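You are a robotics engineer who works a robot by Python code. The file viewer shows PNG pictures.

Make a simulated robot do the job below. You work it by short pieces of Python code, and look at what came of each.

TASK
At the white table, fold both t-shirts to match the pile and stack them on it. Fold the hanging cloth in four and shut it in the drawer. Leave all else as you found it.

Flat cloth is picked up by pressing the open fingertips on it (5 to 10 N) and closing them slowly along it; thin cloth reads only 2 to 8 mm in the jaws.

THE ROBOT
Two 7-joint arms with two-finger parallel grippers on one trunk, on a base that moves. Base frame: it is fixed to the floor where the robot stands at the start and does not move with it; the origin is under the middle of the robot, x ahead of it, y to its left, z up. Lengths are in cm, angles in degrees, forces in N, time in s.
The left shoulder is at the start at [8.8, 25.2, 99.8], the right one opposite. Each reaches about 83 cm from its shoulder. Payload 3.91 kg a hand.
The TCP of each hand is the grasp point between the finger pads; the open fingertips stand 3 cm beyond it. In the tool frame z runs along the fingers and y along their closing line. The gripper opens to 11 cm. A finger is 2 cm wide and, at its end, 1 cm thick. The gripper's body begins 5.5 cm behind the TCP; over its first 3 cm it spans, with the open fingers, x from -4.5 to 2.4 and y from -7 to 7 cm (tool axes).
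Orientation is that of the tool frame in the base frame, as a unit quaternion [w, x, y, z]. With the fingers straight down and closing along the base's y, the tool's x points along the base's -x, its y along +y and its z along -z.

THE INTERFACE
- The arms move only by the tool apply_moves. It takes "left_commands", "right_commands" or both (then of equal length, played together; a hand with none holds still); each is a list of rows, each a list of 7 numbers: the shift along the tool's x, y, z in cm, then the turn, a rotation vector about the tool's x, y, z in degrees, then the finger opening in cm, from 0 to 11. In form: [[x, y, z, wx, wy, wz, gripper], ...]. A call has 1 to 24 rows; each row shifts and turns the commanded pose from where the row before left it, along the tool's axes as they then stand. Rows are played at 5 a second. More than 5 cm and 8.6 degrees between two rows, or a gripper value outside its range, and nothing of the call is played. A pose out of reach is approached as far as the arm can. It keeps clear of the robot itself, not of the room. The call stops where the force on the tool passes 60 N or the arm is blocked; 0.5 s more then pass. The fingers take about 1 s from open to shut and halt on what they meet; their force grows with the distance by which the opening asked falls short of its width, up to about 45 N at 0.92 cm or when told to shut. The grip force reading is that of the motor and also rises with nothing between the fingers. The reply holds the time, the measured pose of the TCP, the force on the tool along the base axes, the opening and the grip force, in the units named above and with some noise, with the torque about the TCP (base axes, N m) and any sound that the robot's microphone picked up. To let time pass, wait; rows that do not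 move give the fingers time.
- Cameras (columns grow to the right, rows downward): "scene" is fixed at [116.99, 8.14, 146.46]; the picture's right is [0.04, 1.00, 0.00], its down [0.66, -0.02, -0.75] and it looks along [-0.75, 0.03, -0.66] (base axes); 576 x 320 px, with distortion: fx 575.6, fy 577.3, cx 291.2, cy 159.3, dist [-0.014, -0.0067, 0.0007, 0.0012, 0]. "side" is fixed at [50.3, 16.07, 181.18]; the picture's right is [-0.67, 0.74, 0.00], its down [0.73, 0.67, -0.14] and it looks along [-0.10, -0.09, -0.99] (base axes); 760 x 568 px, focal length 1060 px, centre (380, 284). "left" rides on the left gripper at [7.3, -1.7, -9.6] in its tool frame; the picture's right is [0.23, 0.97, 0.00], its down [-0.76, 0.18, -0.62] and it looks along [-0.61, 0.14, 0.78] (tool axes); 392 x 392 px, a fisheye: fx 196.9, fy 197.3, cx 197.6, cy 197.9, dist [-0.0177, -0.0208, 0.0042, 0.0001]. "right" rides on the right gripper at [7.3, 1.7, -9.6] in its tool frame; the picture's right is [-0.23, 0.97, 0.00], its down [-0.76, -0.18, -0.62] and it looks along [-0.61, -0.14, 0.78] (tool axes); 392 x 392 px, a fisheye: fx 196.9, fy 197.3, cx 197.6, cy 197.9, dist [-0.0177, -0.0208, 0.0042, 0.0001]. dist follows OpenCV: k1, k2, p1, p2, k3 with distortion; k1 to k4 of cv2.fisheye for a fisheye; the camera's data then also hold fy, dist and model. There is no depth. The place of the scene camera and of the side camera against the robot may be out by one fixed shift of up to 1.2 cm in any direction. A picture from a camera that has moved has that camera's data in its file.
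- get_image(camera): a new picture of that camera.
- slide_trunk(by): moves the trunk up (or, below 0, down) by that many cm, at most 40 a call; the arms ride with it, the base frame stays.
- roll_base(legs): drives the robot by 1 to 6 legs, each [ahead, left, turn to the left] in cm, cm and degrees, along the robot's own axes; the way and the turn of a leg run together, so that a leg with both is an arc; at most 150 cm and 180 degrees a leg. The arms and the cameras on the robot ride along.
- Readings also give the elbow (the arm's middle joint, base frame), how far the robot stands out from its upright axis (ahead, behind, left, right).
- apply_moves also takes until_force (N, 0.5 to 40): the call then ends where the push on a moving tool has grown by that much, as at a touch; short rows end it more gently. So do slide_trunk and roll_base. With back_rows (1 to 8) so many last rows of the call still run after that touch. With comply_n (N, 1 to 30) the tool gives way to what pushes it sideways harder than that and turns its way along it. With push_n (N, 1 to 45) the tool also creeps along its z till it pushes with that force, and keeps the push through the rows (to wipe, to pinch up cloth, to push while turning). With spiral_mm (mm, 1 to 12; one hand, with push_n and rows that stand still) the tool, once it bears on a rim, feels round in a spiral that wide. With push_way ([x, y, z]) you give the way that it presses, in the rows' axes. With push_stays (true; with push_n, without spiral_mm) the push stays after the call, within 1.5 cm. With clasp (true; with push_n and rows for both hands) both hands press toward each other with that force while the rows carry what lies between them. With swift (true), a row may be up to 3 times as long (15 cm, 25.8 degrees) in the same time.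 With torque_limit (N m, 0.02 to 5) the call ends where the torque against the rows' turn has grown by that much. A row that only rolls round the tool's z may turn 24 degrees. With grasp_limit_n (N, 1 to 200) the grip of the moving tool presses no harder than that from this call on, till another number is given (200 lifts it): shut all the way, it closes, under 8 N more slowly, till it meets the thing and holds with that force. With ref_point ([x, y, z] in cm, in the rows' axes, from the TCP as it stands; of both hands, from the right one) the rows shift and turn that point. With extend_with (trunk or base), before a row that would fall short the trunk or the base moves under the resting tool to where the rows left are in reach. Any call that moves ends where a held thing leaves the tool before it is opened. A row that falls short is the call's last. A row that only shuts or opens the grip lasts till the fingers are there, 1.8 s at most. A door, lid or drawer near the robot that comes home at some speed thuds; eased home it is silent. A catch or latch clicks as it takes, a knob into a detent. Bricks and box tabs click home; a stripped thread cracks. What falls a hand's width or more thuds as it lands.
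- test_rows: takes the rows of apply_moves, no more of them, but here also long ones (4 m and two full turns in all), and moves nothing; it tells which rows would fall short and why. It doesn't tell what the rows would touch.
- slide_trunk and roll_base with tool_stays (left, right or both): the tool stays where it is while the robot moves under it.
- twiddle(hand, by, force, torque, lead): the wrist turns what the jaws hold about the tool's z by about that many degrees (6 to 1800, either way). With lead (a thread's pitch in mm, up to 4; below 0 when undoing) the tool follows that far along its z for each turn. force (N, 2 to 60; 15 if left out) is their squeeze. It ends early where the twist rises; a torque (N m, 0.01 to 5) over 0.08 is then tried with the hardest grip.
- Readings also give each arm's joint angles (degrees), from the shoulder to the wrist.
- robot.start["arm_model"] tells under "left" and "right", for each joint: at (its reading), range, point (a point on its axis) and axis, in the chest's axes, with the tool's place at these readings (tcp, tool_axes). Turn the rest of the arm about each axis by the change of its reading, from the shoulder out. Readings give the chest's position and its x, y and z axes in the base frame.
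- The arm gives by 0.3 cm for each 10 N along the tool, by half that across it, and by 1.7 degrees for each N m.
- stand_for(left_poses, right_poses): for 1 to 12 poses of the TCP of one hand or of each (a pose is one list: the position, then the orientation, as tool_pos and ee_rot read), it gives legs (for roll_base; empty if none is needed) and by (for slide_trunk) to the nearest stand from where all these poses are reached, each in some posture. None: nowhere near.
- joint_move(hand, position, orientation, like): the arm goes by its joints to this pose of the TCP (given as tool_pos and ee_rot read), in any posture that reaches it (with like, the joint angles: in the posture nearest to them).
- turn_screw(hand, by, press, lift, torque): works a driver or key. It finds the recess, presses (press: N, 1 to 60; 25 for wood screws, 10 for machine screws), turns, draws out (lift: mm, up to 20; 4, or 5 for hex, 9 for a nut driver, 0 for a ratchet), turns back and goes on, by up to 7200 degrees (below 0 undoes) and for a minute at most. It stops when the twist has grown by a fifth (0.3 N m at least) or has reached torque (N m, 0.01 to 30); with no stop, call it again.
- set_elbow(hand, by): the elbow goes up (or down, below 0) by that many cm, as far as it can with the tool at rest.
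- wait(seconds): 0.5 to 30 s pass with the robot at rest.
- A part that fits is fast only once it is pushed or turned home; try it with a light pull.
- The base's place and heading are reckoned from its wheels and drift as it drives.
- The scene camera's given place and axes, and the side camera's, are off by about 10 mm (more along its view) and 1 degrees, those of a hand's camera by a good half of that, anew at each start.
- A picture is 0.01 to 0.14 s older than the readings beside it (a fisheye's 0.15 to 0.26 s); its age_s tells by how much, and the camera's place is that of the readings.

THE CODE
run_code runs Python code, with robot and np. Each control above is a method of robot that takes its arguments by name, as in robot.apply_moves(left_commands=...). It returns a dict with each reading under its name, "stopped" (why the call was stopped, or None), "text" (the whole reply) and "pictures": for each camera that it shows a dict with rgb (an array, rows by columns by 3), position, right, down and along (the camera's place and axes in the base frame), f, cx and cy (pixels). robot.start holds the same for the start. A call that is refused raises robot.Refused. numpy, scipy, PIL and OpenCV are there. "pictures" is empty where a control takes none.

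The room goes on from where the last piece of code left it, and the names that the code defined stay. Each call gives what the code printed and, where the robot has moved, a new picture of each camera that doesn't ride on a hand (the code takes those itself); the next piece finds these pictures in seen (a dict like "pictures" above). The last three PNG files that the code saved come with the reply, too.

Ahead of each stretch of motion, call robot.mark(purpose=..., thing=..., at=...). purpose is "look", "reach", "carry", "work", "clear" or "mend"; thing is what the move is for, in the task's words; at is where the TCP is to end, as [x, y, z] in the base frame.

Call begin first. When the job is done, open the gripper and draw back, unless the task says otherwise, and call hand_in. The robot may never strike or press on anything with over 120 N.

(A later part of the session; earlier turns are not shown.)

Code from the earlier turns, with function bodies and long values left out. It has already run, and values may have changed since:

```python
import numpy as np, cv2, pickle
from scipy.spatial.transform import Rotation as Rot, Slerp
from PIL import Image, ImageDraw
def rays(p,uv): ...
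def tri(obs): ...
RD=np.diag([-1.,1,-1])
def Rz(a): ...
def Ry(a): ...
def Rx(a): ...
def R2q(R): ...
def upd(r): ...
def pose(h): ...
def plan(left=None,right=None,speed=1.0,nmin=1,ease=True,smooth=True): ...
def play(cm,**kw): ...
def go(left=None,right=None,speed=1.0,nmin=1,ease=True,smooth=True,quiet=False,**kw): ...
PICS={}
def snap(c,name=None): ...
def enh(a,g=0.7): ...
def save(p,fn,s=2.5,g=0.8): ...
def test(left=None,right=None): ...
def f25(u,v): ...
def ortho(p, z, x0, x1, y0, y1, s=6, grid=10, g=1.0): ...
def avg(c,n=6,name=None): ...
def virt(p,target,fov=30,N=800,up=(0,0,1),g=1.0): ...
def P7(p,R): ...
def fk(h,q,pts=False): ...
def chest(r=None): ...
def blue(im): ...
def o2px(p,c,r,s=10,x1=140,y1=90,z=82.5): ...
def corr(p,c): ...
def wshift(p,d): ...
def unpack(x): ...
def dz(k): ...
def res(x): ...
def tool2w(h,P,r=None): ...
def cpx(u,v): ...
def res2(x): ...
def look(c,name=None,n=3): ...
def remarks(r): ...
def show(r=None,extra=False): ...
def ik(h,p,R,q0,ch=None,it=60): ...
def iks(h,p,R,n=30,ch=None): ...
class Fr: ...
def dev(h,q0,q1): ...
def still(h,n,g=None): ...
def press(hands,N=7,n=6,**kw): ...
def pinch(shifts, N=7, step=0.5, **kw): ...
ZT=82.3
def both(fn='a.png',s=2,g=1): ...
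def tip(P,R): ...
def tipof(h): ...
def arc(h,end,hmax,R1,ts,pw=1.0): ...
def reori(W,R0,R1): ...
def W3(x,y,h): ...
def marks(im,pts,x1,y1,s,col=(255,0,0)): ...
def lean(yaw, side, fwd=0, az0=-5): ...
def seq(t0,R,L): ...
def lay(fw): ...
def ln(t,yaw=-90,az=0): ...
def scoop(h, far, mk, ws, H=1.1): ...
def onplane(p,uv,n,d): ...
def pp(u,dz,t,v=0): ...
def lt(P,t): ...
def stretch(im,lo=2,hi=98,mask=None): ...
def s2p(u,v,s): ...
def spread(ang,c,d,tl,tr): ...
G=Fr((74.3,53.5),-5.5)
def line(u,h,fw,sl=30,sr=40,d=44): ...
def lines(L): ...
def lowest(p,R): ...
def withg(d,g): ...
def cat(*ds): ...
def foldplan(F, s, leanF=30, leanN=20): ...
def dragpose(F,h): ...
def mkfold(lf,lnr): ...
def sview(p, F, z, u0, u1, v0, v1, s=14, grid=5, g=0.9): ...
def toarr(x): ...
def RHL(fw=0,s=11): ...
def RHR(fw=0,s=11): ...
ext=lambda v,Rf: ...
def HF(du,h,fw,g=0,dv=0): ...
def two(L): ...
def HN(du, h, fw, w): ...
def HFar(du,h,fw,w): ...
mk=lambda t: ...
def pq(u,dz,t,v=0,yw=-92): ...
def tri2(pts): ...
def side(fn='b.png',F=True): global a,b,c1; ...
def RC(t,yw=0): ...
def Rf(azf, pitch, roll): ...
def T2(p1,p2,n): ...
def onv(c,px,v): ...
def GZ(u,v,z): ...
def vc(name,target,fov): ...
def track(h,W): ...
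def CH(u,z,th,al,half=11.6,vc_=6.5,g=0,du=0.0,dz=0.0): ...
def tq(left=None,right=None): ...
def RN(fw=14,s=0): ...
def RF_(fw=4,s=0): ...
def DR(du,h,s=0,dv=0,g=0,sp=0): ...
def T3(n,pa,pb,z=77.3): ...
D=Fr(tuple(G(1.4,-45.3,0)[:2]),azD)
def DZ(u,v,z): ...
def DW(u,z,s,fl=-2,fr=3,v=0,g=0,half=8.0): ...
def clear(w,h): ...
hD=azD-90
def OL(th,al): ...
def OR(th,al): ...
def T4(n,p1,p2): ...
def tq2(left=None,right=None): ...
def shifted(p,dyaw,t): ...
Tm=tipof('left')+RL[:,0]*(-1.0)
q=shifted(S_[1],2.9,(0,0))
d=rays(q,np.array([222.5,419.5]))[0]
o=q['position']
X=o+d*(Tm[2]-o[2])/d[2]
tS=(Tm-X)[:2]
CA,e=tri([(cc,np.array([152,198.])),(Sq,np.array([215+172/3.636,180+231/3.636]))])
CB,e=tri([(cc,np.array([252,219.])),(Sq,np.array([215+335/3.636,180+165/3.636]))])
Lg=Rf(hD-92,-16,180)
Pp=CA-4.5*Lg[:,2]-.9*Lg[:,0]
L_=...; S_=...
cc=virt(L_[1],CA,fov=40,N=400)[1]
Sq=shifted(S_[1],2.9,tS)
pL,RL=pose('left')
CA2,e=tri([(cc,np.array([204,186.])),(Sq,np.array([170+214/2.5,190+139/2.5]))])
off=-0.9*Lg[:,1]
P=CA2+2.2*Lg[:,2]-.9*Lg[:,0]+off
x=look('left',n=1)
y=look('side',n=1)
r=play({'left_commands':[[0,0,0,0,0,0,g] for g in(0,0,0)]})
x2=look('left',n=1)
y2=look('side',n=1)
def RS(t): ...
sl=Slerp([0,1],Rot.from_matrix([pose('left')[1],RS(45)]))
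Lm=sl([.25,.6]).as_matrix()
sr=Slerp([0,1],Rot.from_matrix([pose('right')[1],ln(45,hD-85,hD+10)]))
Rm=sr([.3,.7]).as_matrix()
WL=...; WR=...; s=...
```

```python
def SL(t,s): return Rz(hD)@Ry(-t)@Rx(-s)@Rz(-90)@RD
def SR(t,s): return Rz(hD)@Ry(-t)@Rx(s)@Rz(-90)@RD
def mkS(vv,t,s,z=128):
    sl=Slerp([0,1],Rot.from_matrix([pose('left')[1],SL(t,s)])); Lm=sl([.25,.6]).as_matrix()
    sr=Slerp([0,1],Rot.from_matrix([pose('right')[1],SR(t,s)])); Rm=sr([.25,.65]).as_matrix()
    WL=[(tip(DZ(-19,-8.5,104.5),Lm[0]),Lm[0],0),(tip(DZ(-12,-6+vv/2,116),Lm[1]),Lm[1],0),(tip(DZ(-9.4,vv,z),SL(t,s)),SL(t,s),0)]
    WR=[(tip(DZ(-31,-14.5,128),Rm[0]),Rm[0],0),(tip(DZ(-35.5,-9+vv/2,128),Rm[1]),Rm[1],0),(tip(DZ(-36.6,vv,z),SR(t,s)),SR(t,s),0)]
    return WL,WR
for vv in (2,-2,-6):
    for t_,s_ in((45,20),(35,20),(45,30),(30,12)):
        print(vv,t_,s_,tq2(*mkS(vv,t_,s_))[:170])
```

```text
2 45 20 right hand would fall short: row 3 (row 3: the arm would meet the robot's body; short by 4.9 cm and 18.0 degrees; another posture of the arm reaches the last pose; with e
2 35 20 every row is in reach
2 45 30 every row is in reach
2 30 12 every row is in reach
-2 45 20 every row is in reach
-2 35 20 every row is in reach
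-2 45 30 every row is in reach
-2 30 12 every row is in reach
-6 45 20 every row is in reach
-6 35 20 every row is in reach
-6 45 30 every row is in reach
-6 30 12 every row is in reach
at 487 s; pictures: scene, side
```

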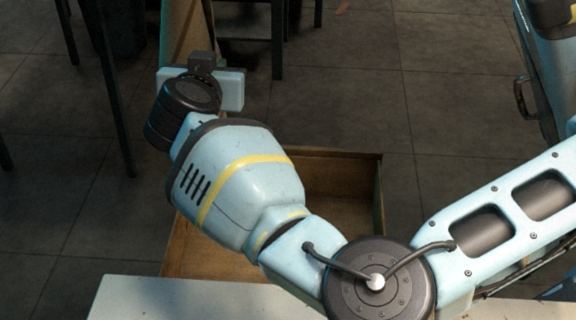

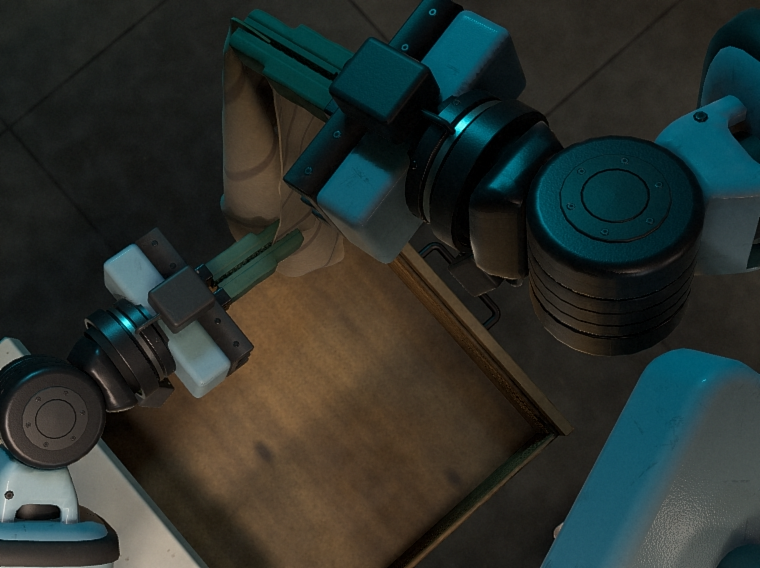

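```python
WL,WR=mkS(2,30,12)
go(WL,WR,speed=.7,quiet=True); show(extra=True); a,b=both(g=.7)
```

```text
t 491.3 stopped: None
  left [ 62.73  12.21 130.56] z [-0.24 -0.48 -0.85] y [-0.04 -0.87  0.5 ] F [-1.0, -0.7, 0.0] w 0.19 gf 45.1
     J [156.3, 42.6, -76.5, 108.1, 107.6, -96.1, -19.0] elb [93.79, 25.9, 131.71]
  right [ 34.28  13.4  130.56] z [ 0.18 -0.5  -0.85] y [-0.04 -0.87  0.5 ] F [1.5, -0.2, 1.1] w 0.19 gf 45.4
     J [153.5, 37.6, -74.6, 104.8, -74.1, 95.5, -21.2] elb [5.09, 31.31, 131.8]
  base [50.44, 55.69, -94.9] chest [50.22, 51.29, 115.05] trunk [-40.4, 11.0] out [46.0, 29.0, 53.0, 50.0]
  >> ["left joints allow a turn about the tool's z of: [150.0, -100.0]", "right joints allow a turn about the tool's z of: [190.0, -10.0]", 'stops so far: 1']
at 492 s; pictures: scene, side, a.png
```

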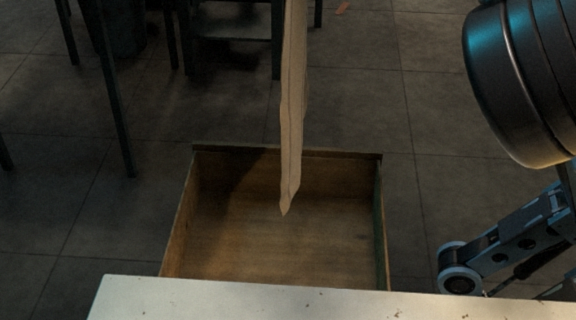

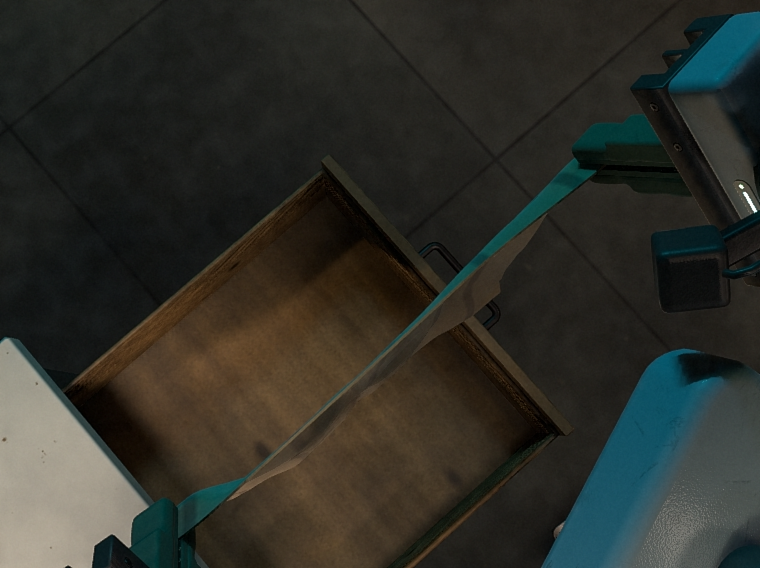

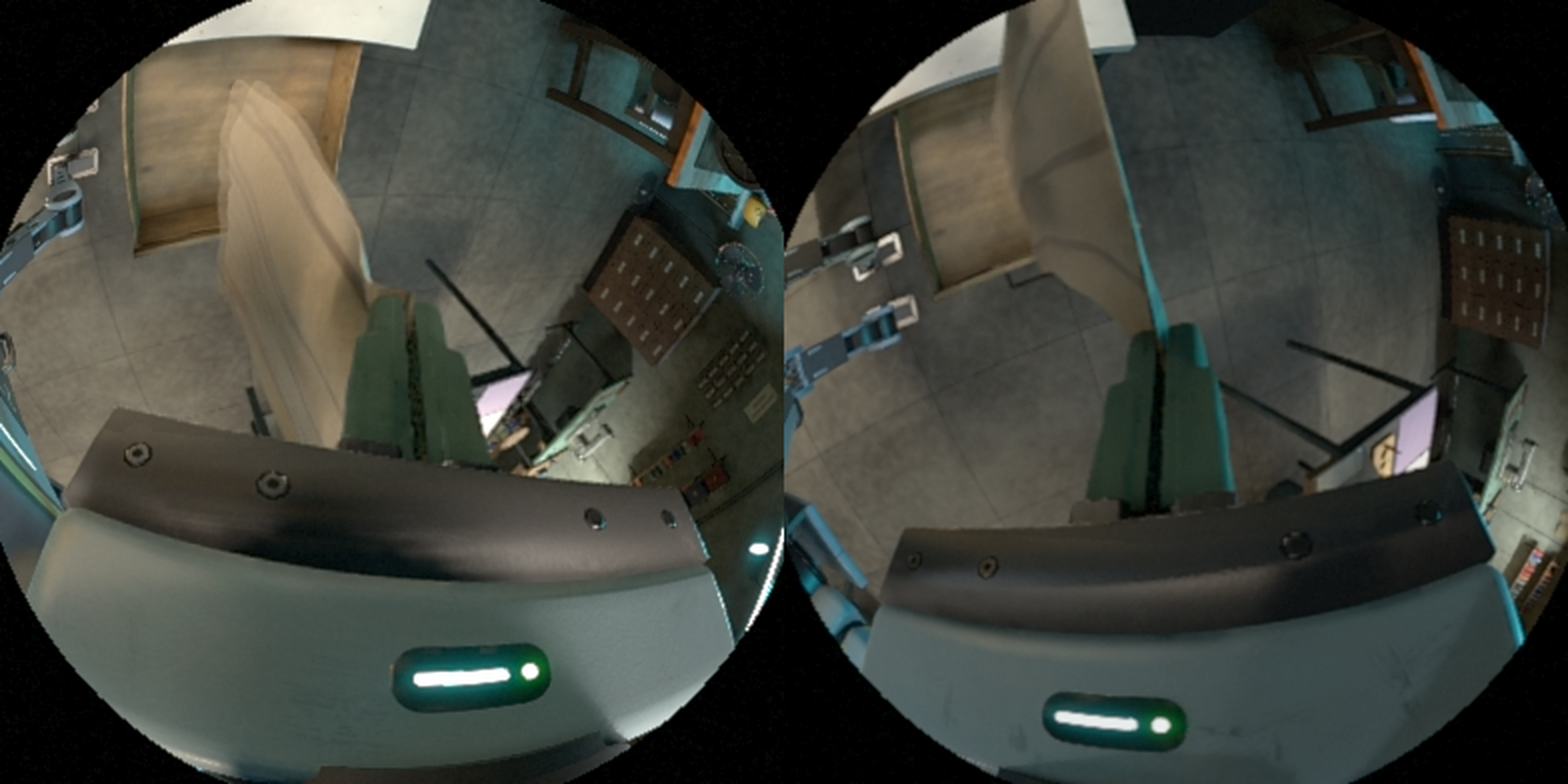

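```python
robot.mark(purpose="carry",thing="cloth (back over the table)",at=[92,38,130])
r=upd(robot.roll_base(legs=[[0,0,89.4]])); upd(robot.wait(seconds=3)); show(extra=True)
for h in('left','right'): print(G.inv(tipof(h)),tipof(h)[2])
a,b=both()
A=sview(a,G,ZT,-10,66,-40,36,s=10,grid=5); B=sview(b,G,ZT,-10,66,-40,36,s=10,grid=5)
Image.fromarray(np.hstack([A,B])).save('b.png')
```

```text
t 499.9 stopped: None
  left [ 95.25  63.11 130.55] z [ 0.45 -0.28 -0.85] y [ 0.86 -0.13  0.5 ] F [0.6, -0.3, 0.4] w 0.19 gf 44.8
     J [156.3, 42.5, -76.6, 108.2, 107.4, -96.2, -18.7] elb [85.0, 95.41, 131.68]
  right [ 91.01  34.95 130.53] z [ 0.52  0.13 -0.84] y [ 0.85 -0.13  0.5 ] F [0.0, 0.1, 1.1] w 0.19 gf 44.4
     J [153.3, 37.9, -74.5, 105.1, -74.3, 95.1, -21.4] elb [70.0, 7.79, 131.69]
  base [50.7, 56.12, -11.1] chest [54.96, 54.93, 115.04] trunk [-40.5, 11.0] out [46.0, 29.0, 53.0, 51.0]
  >> ['stops so far: 1']
[21.36 10.86] 128.01079346732917
[ 19.92 -16.32] 127.99588216948258
at 500 s; pictures: scene, side, a.png, b.png
```

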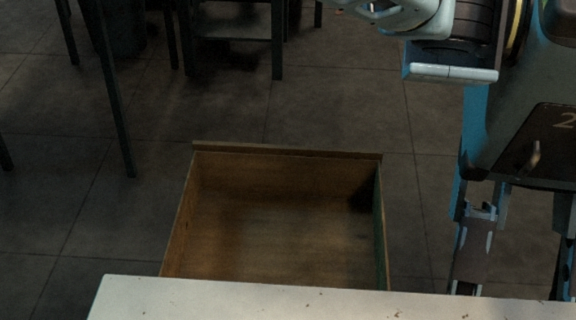

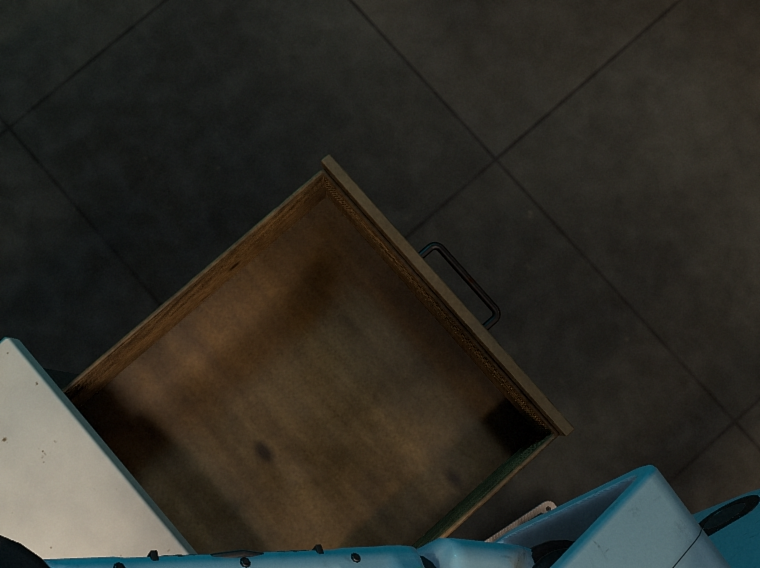

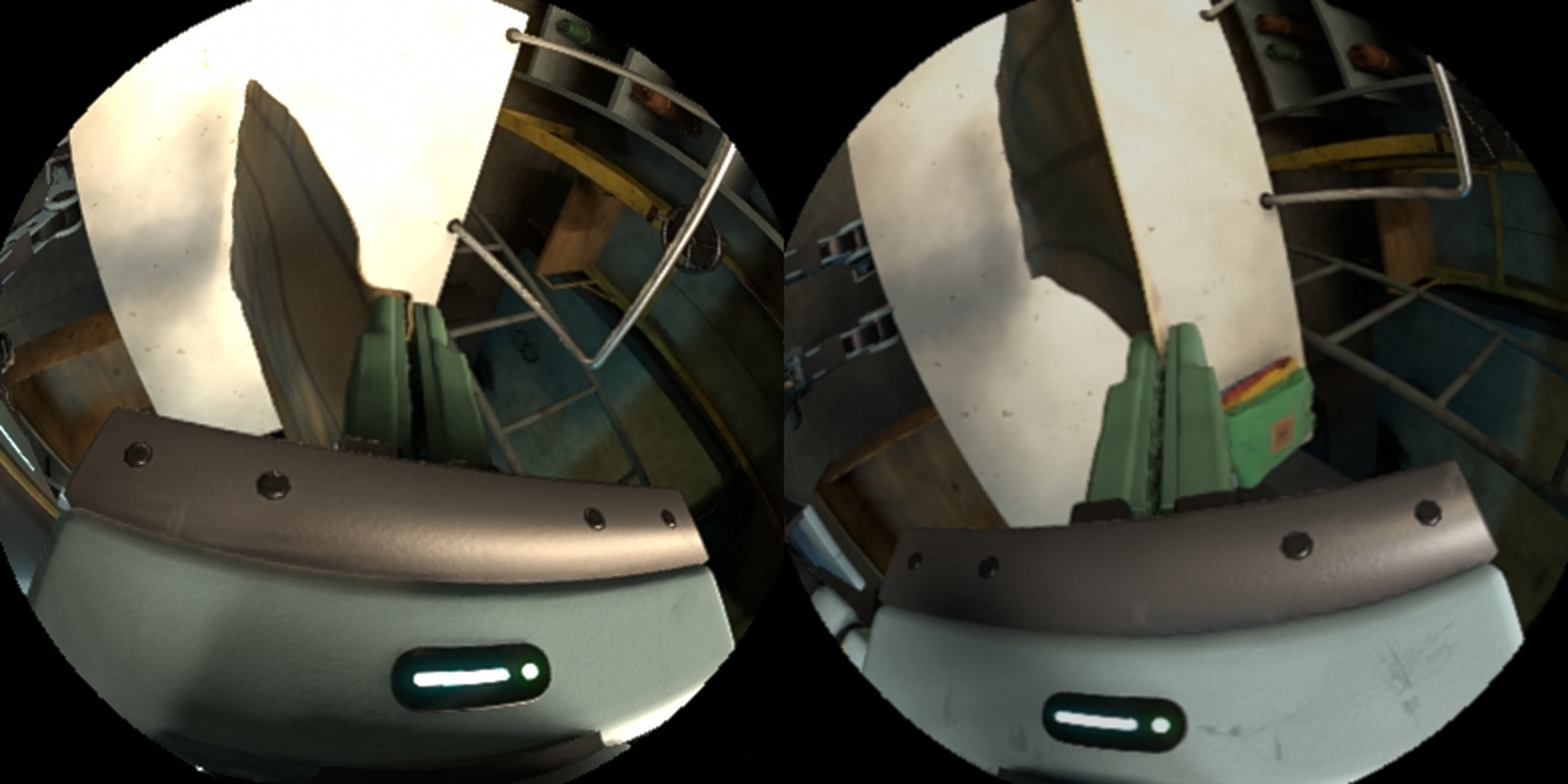

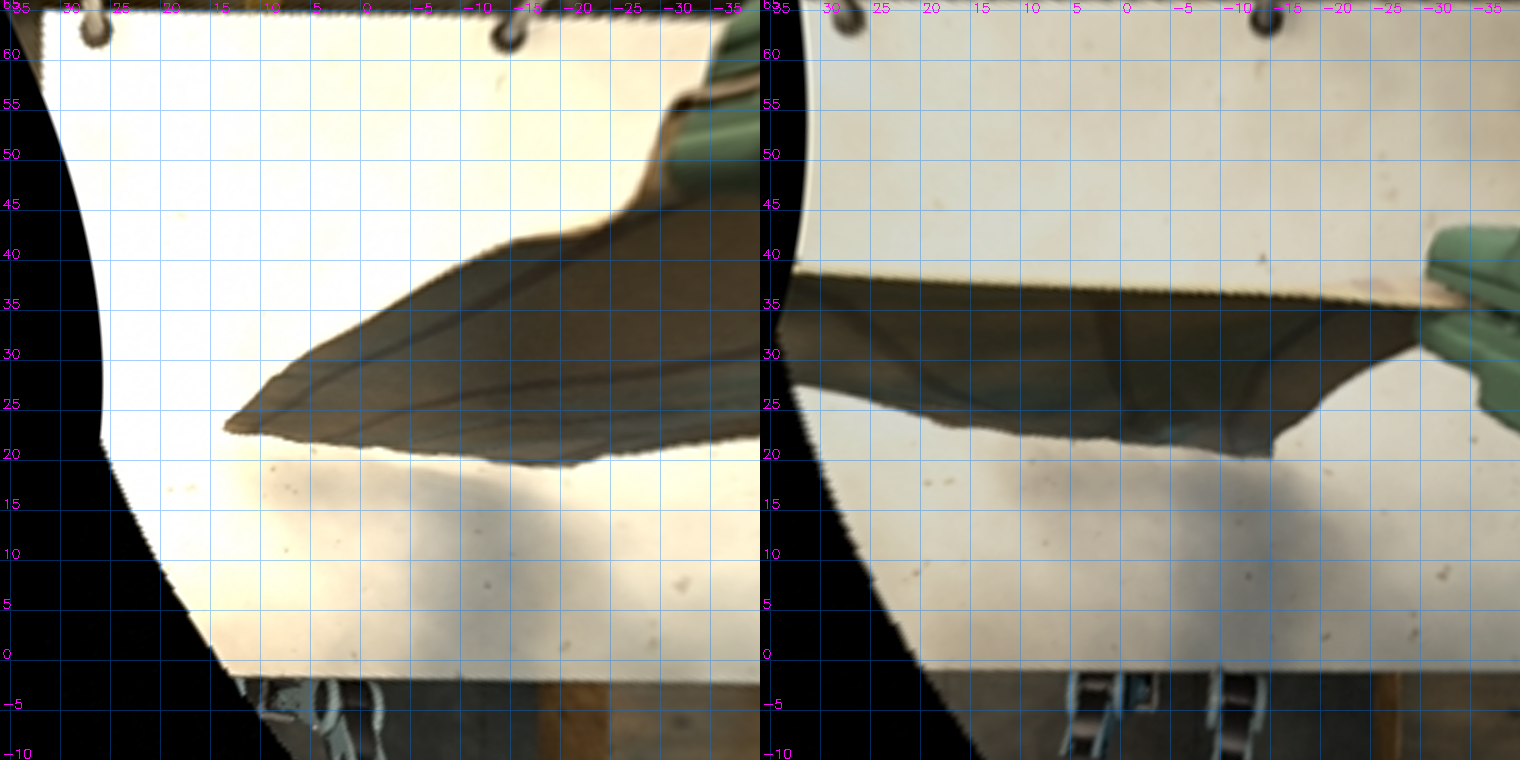

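```python
mid=(tipof('left')+tipof('right'))/2; dd=tipof('left')-tipof('right'); azJ=float(np.degrees(np.arctan2(dd[1],dd[0]))-90); print(azJ,np.linalg.norm(dd))
J=Fr(tuple(mid[:2]),azJ)
def JW(u,z,t,s=12,half=13.6,v=0,g=0,du=0):
    L=Rz(azJ)@Ry(-t)@Rx(-s)@Rz(-90)@RD; R=Rz(azJ)@Ry(-t)@Rx(s)@Rz(-90)@RD
    return (tip(J(u+du,v+half,z-ZT),L),L,g),(tip(J(u-du,v-half,z-ZT),R),R,g)
W=[JW(0,125,29),JW(2.5,121.3,28),JW(12.5,112,26),JW(21.5,103,25)]
W2=[JW(24.5,100,26),JW(20,97,32),JW(14,91.5,40),JW(8,84.5,50,6)]
s=tq(*two(W+W2)); print(s,[lowest(*w[:2]) for w in W2[-1]])
if 'every row' in s:
    robot.mark(purpose="work",thing="cloth (lay down and fold in half)",at=list(map(float,W2[-1][1][0])))
    go(*two(W),speed=.42)
    a,b=both()
    A=sview(a,J,ZT+.2,-6,34,-20,20,s=20,grid=2); B=sview(b,J,ZT+.2,-6,34,-20,20,s=20,grid=2)
    Image.fromarray(np.hstack([A,B])).save('b.png')
```

```text
-8.533833607940153 27.217974153210697
every row is in reach [np.float64(2.1101978468418423), np.float64(1.9690996846409945)]
t 503.9 stopped: None
  left [116.73  59.88 105.56] z [ 0.38 -0.27 -0.89] y [ 0.89 -0.14  0.43] F [0.5, -0.4, 0.2] w 0.19 gf 45.5
  right [112.43  31.79 105.65] z [ 0.44  0.14 -0.88] y [ 0.89 -0.13  0.43] F [-0.1, 0.3, 0.8] w 0.19 gf 44.7
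  >> ["left joints allow a turn about the tool's z of: [130.0, -210.0]", "right joints allow a turn about the tool's z of: [210.0, -130.0]", 'stops so far: 1']
at 505 s; pictures: scene, side, a.png, b.png
```

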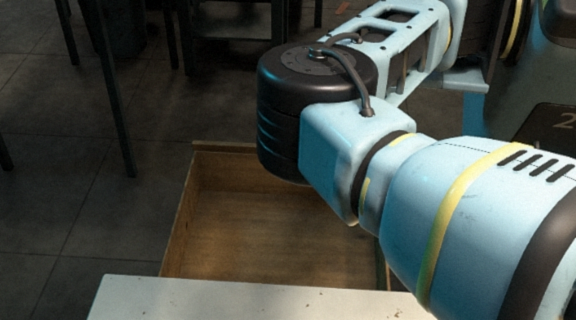

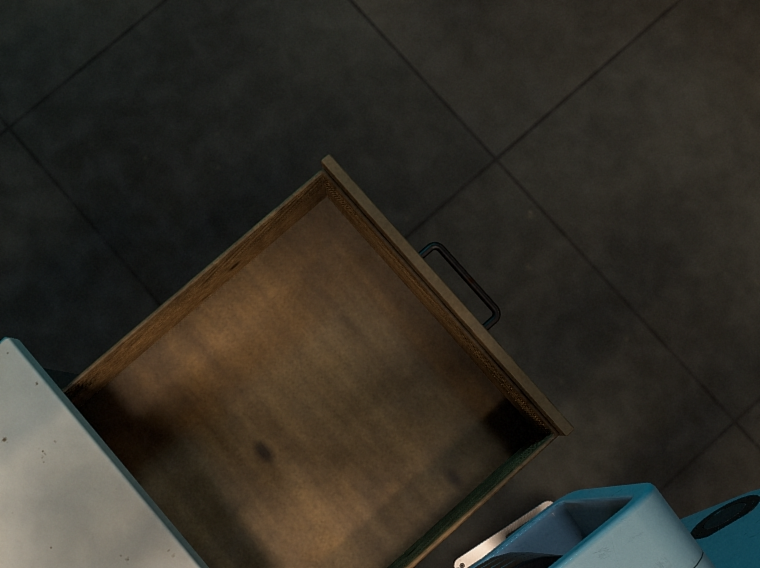

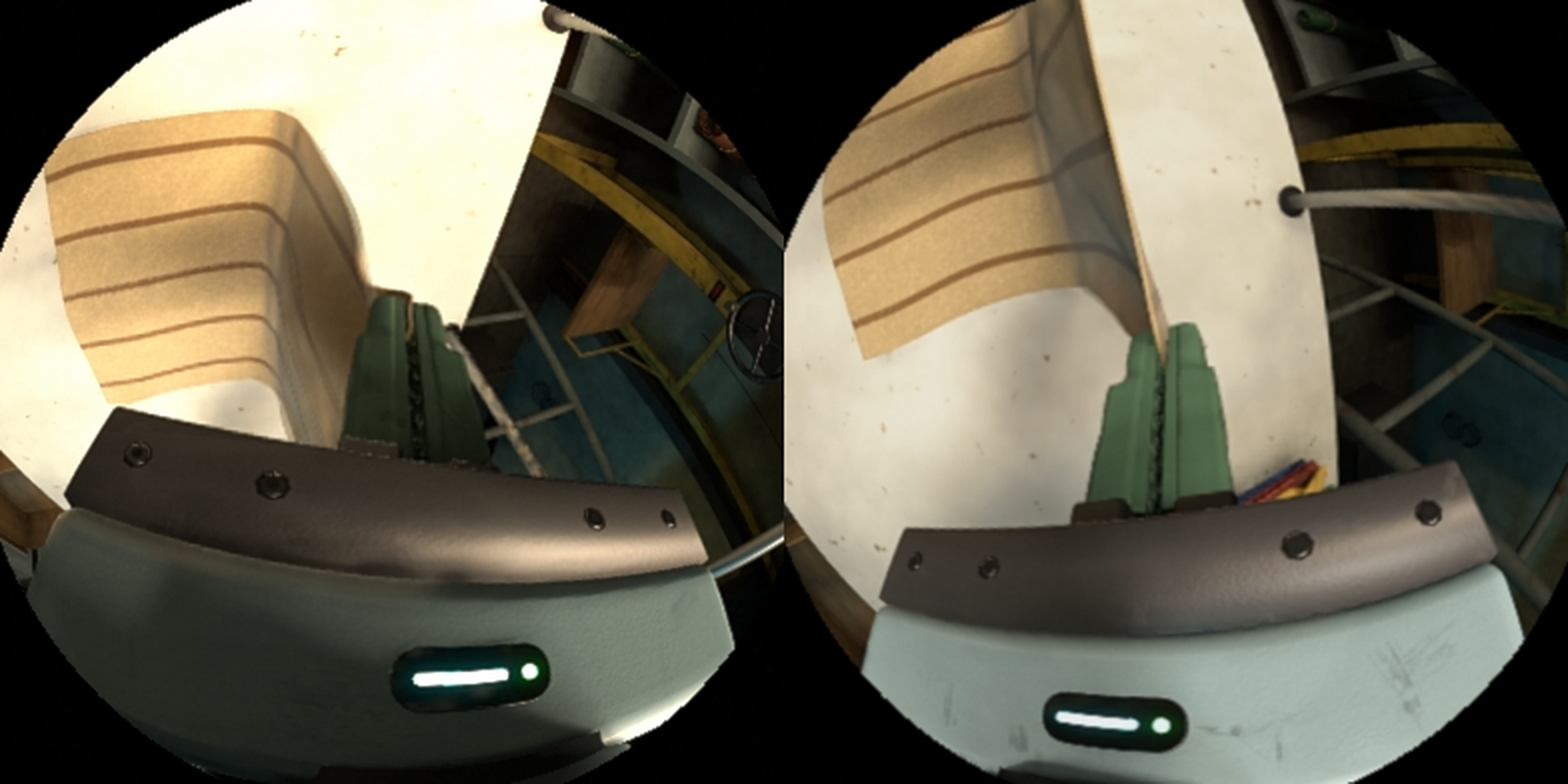

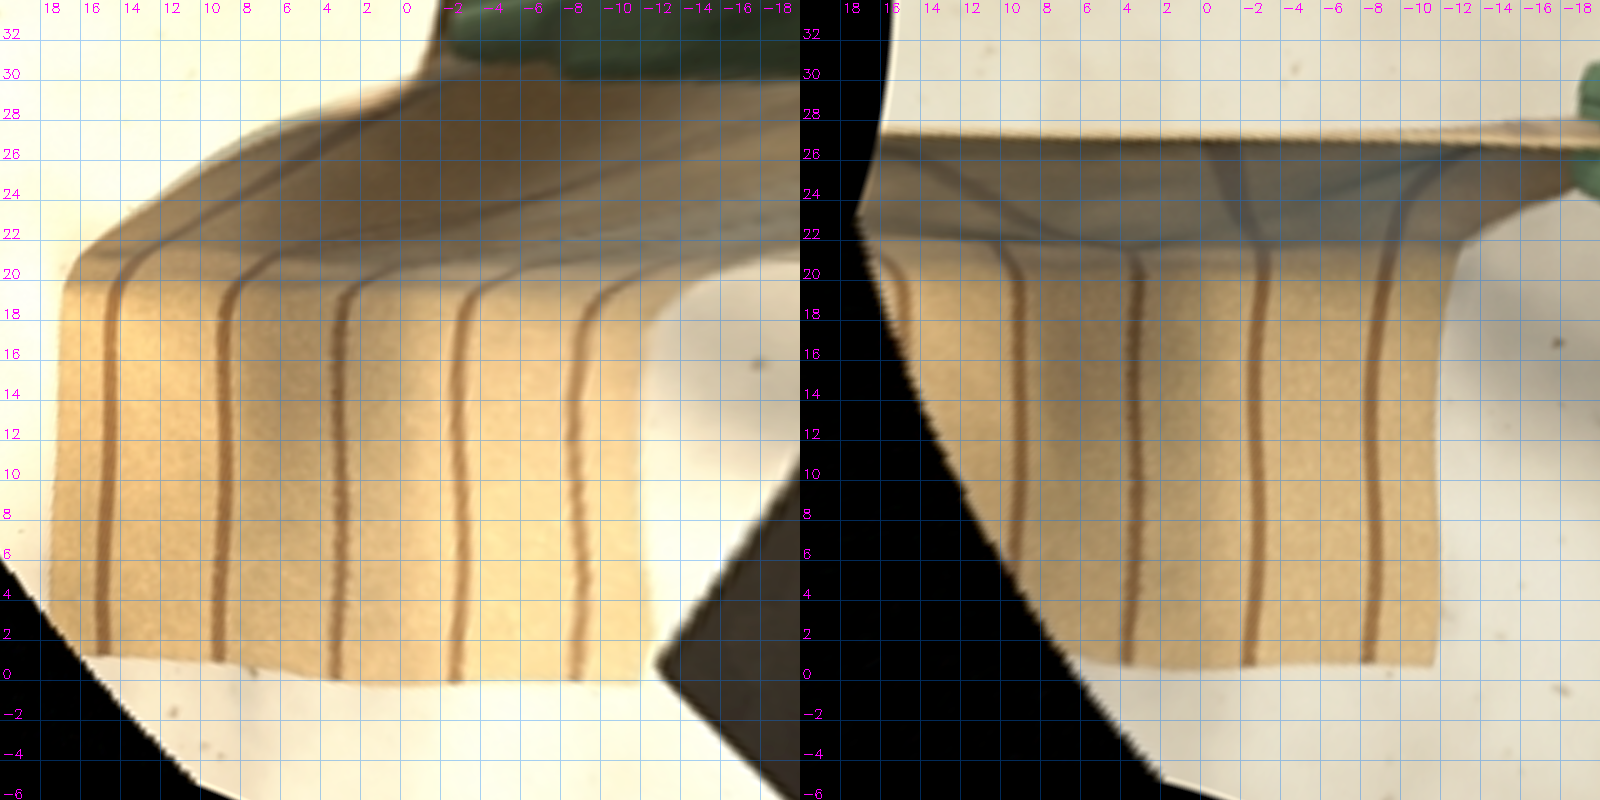

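```python
W2=[JW(22.3,101.2,27,v=1.8),JW(18.5,98,33,v=2.8),JW(13,92.8,41,9,v=3.0),JW(8.3,87.3,47,7,v=3.1,du=.3)]
s=tq(*two(W2)); print(s)
if 'every row' in s:
    go(*two(W2),speed=.35)
    a,b=both()
    A=sview(a,J,ZT+.3,-6,28,-18,22,s=20,grid=2); B=sview(b,J,ZT+.3,-6,28,-18,22,s=20,grid=2)
    Image.fromarray(np.hstack([A,B])).save('b.png')
```

```text
every row is in reach
t 509.1 stopped: None
  left [103.39  64.76  89.37] z [ 0.7  -0.23 -0.68] y [ 0.68 -0.1   0.73] F [0.6, 0.1, 0.6] w 0.19 gf 45.2
  right [98.67 37.26 89.42] z [ 0.73  0.02 -0.68] y [ 0.68 -0.1   0.73] F [-0.6, 0.3, 1.4] w 0.19 gf 44.9
  >> ["left joints allow a turn about the tool's z of: [210.0, -260.0]", "right joints allow a turn about the tool's z of: [190.0, -220.0]", 'stops so far: 1']
at 509 s; pictures: scene, side, a.png, b.png
```

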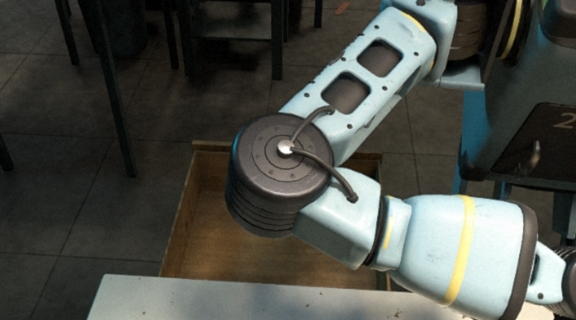

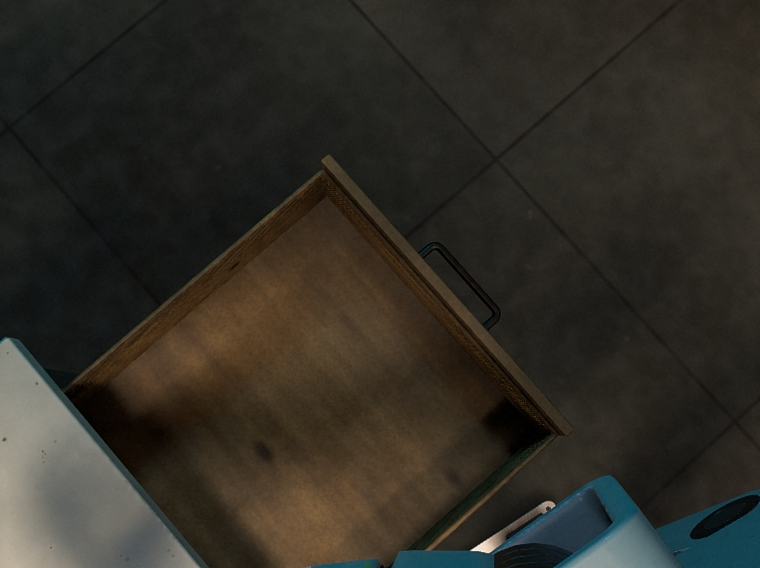

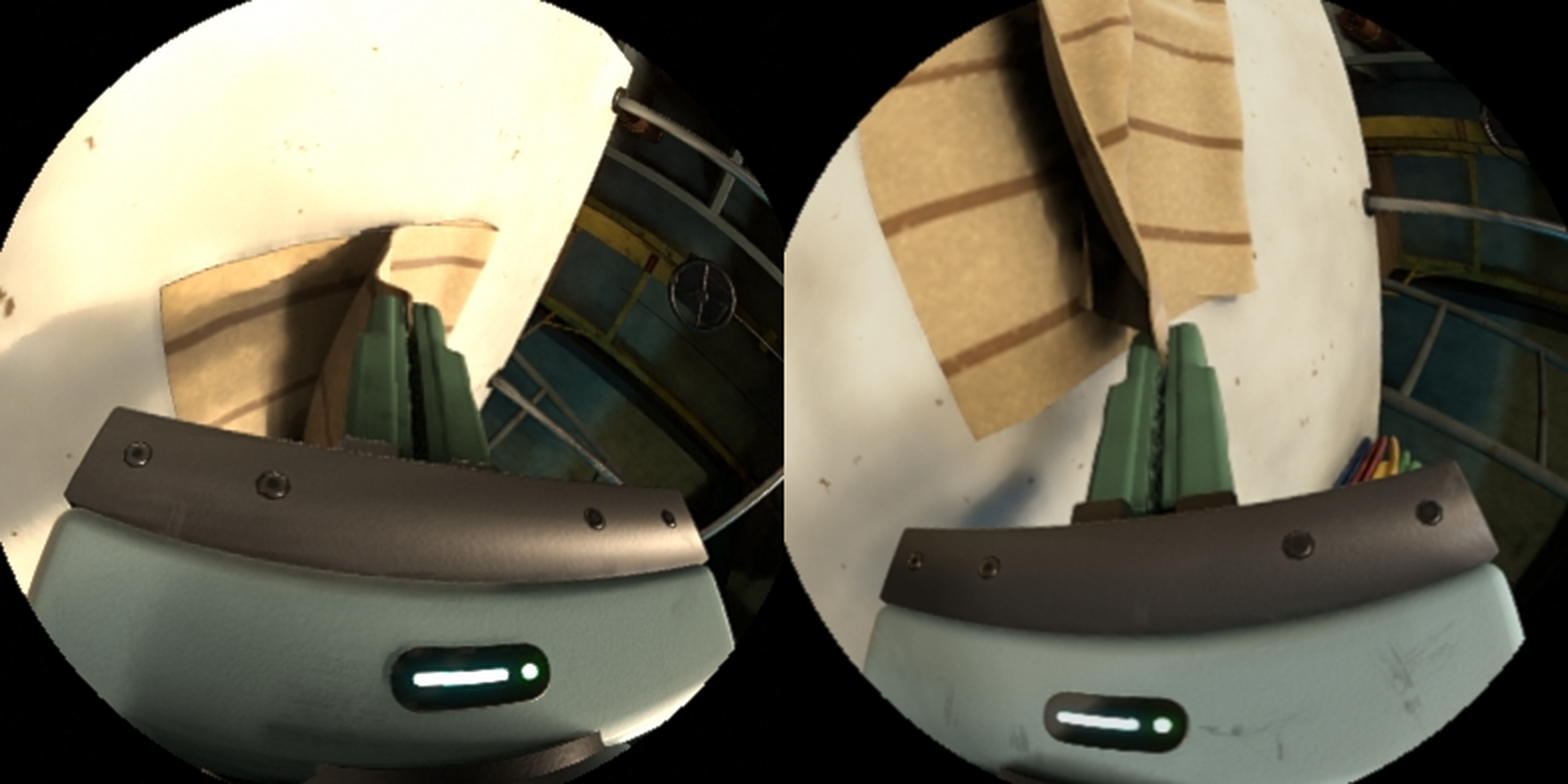

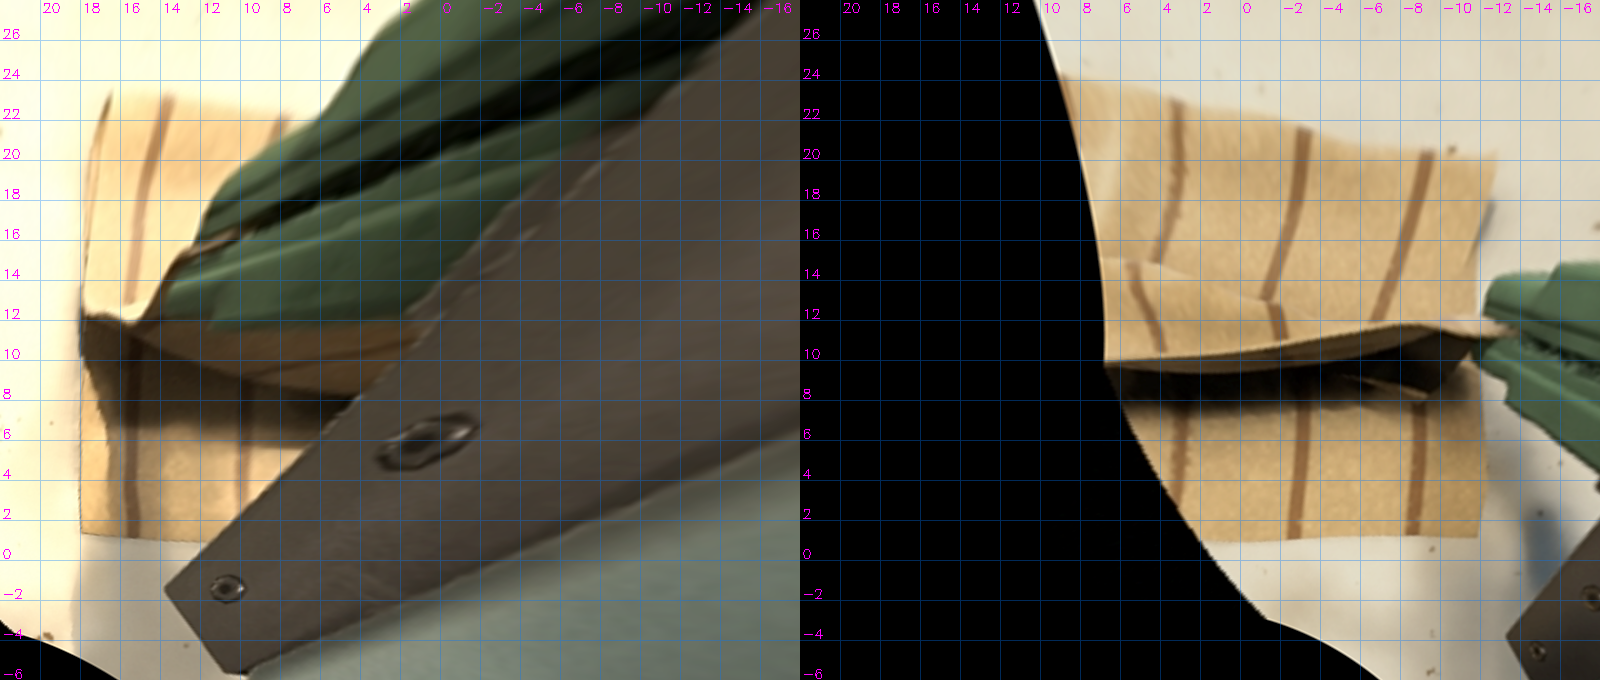

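```python
show(extra=True)
ps=look('side'); pc=look('scene')
a,b=both('a.png',s=1.8)
im=sview(ps,J,ZT+.6,-6,32,-20,26,s=20,grid=2)
print(type(im))
(im if hasattr(im,'save') else Image.fromarray(im)).save('b.png')
Image.fromarray(pc['rgb']).resize((1152,640),Image.LANCZOS).save('c.png')
```

```text
t 509.1 stopped: None
  left [103.39  64.76  89.37] z [ 0.7  -0.23 -0.68] y [ 0.68 -0.1   0.73] F [0.6, 0.1, 0.6] w 0.19 gf 45.2
     J [107.3, 52.0, -104.1, 130.0, 23.1, -69.4, 4.9] elb [88.21, 99.0, 109.81]
  right [98.67 37.26 89.42] z [ 0.73  0.02 -0.68] y [ 0.68 -0.1   0.73] F [-0.6, 0.3, 1.4] w 0.19 gf 44.9
     J [108.2, 35.0, -103.9, 123.6, -154.6, 74.1, 7.8] elb [76.7, 8.01, 109.3]
  base [50.7, 56.12, -11.1] chest [54.97, 54.93, 115.01] trunk [-40.5, 11.0] out [54.0, 29.0, 57.0, 49.0]
  >> ["left joints allow a turn about the tool's z of: [210.0, -260.0]", "right joints allow a turn about the tool's z of: [190.0, -220.0]", 'stops so far: 1']
<class 'numpy.ndarray'>
at 509 s; pictures: a.png, b.png, c.png
```

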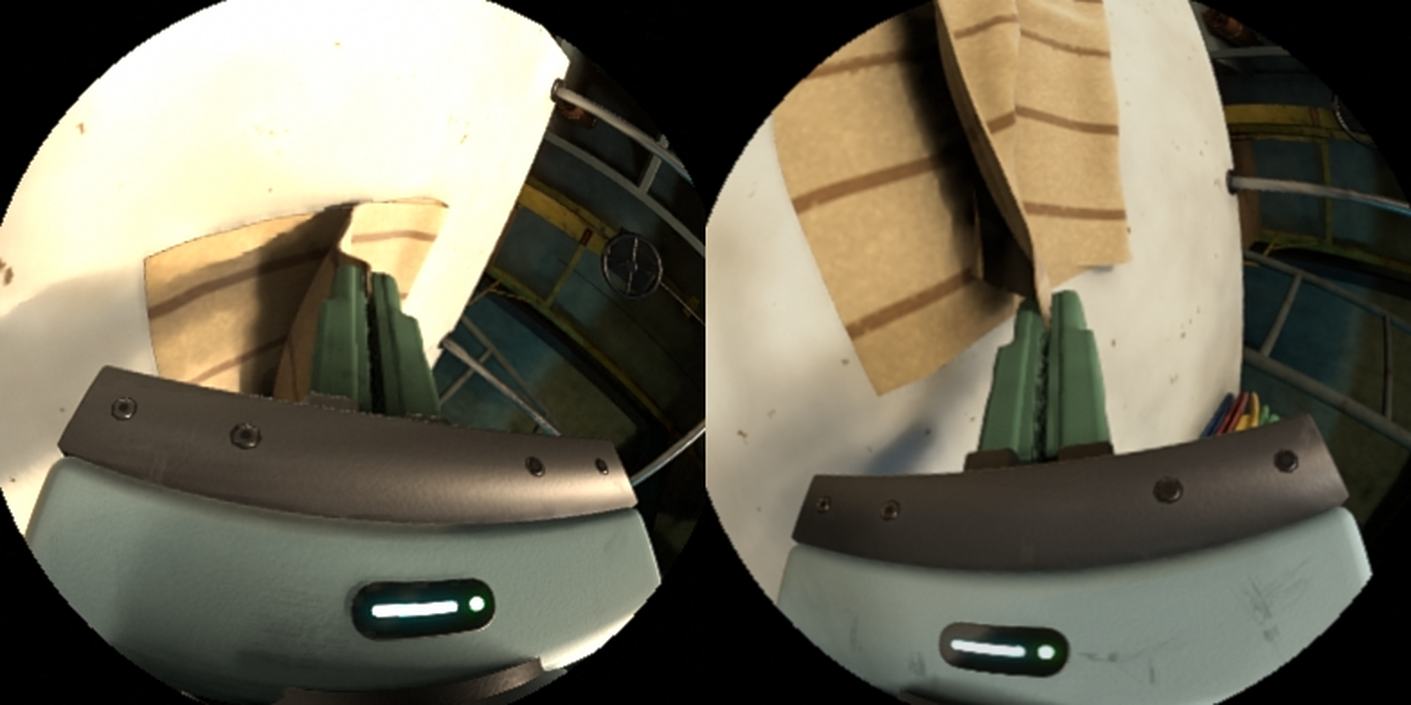

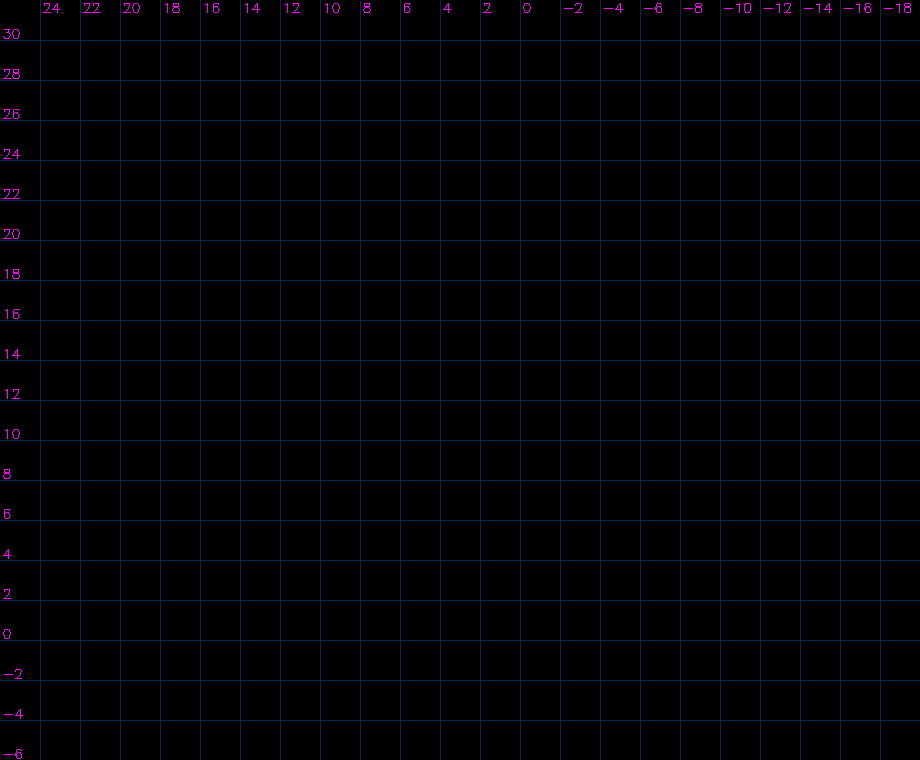

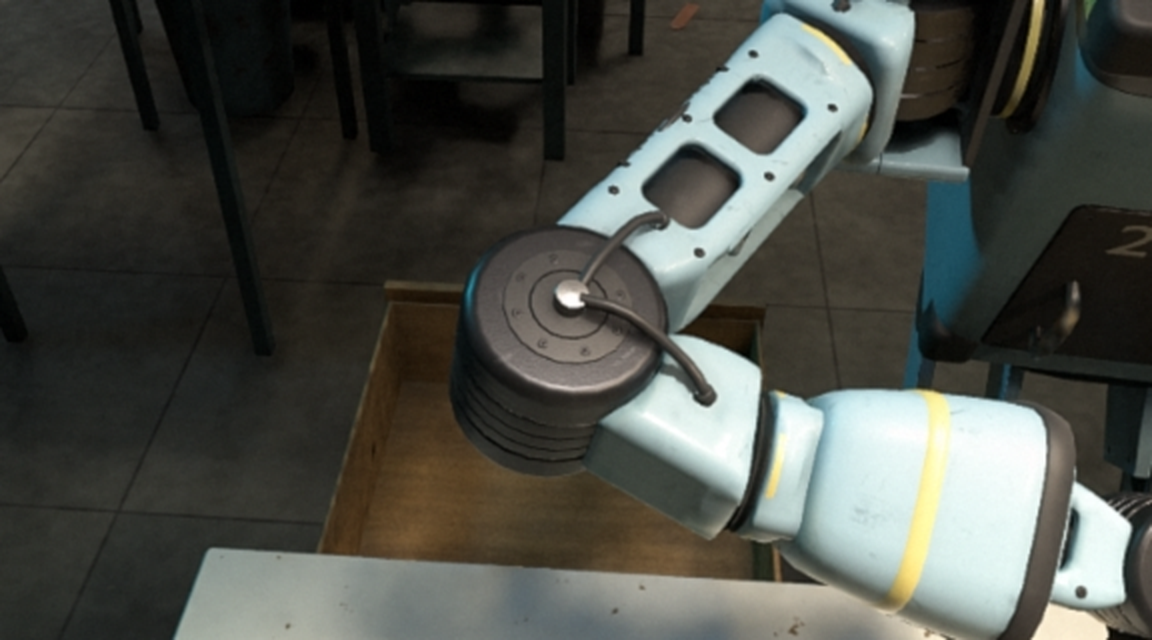

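```python
def tv(fn='b.png',z=ZT+.3,u0=-4,u1=30,v0=-18,v1=24,s=16,F=None):
    F=F or J
    a,b=look('left',n=3),look('right',n=3)
    Image.fromarray(np.hstack([sview(a,F,z,u0,u1,v0,v1,s=s,grid=2),sview(b,F,z,u0,u1,v0,v1,s=s,grid=2)])).save(fn); return a,b
a,b=tv()
print(J.inv(tipof('left')),J.inv(tipof('right')))
print(J.inv(a['position']),J.inv(b['position']),a['position'],b['position'])
```

```text
[ 8.51 16.71] [  7.92 -10.44]
[-1.26 24.88] [ 0.25 -4.79] [97.04 73.6  93.93] [94.12 44.03 97.73]
at 509 s; pictures: b.png
```

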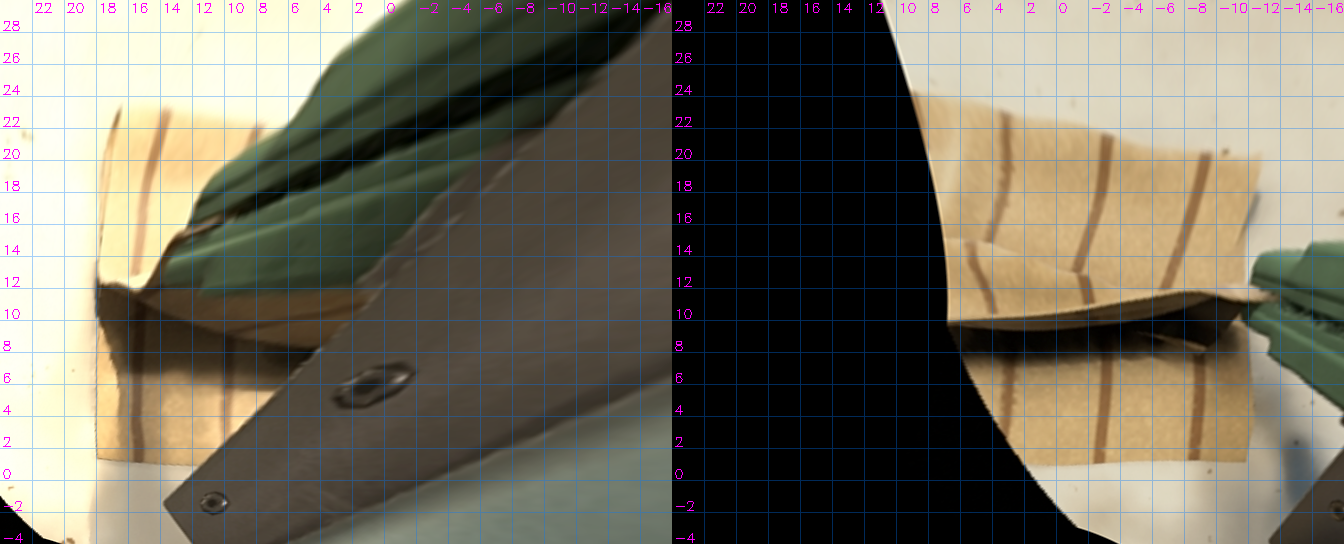

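```python
a,b=look('left',n=5),look('right',n=5)
PICS['fa'],PICS['fb']=a,b
def crop(p,x0,y0,x1,y1,s,g=1):
    im=Image.fromarray(enh(p['rgb'],g)[y0:y1,x0:x1]).resize(((x1-x0)*s,(y1-y0)*s),Image.BICUBIC)
    from PIL import ImageDraw
    d=ImageDraw.Draw(im)
    for x in range((x0//20+1)*20,x1,20): d.line([((x-x0+.5)*s,0),((x-x0+.5)*s,8)],fill=(255,0,255)); d.text(((x-x0)*s,10),str(x),fill=(255,0,255))
    for y in range((y0//20+1)*20,y1,20): d.line([(0,(y-y0+.5)*s),(8,(y-y0+.5)*s)],fill=(255,0,255)); d.text((10,(y-y0)*s),str(y),fill=(255,0,255))
    return im
crop(a,70,90,270,240,6,1.3).save('a.png'); crop(b,30,0,260,230,5,.7).save('b.png')
```

```text
at 509 s; pictures: a.png, b.png
```

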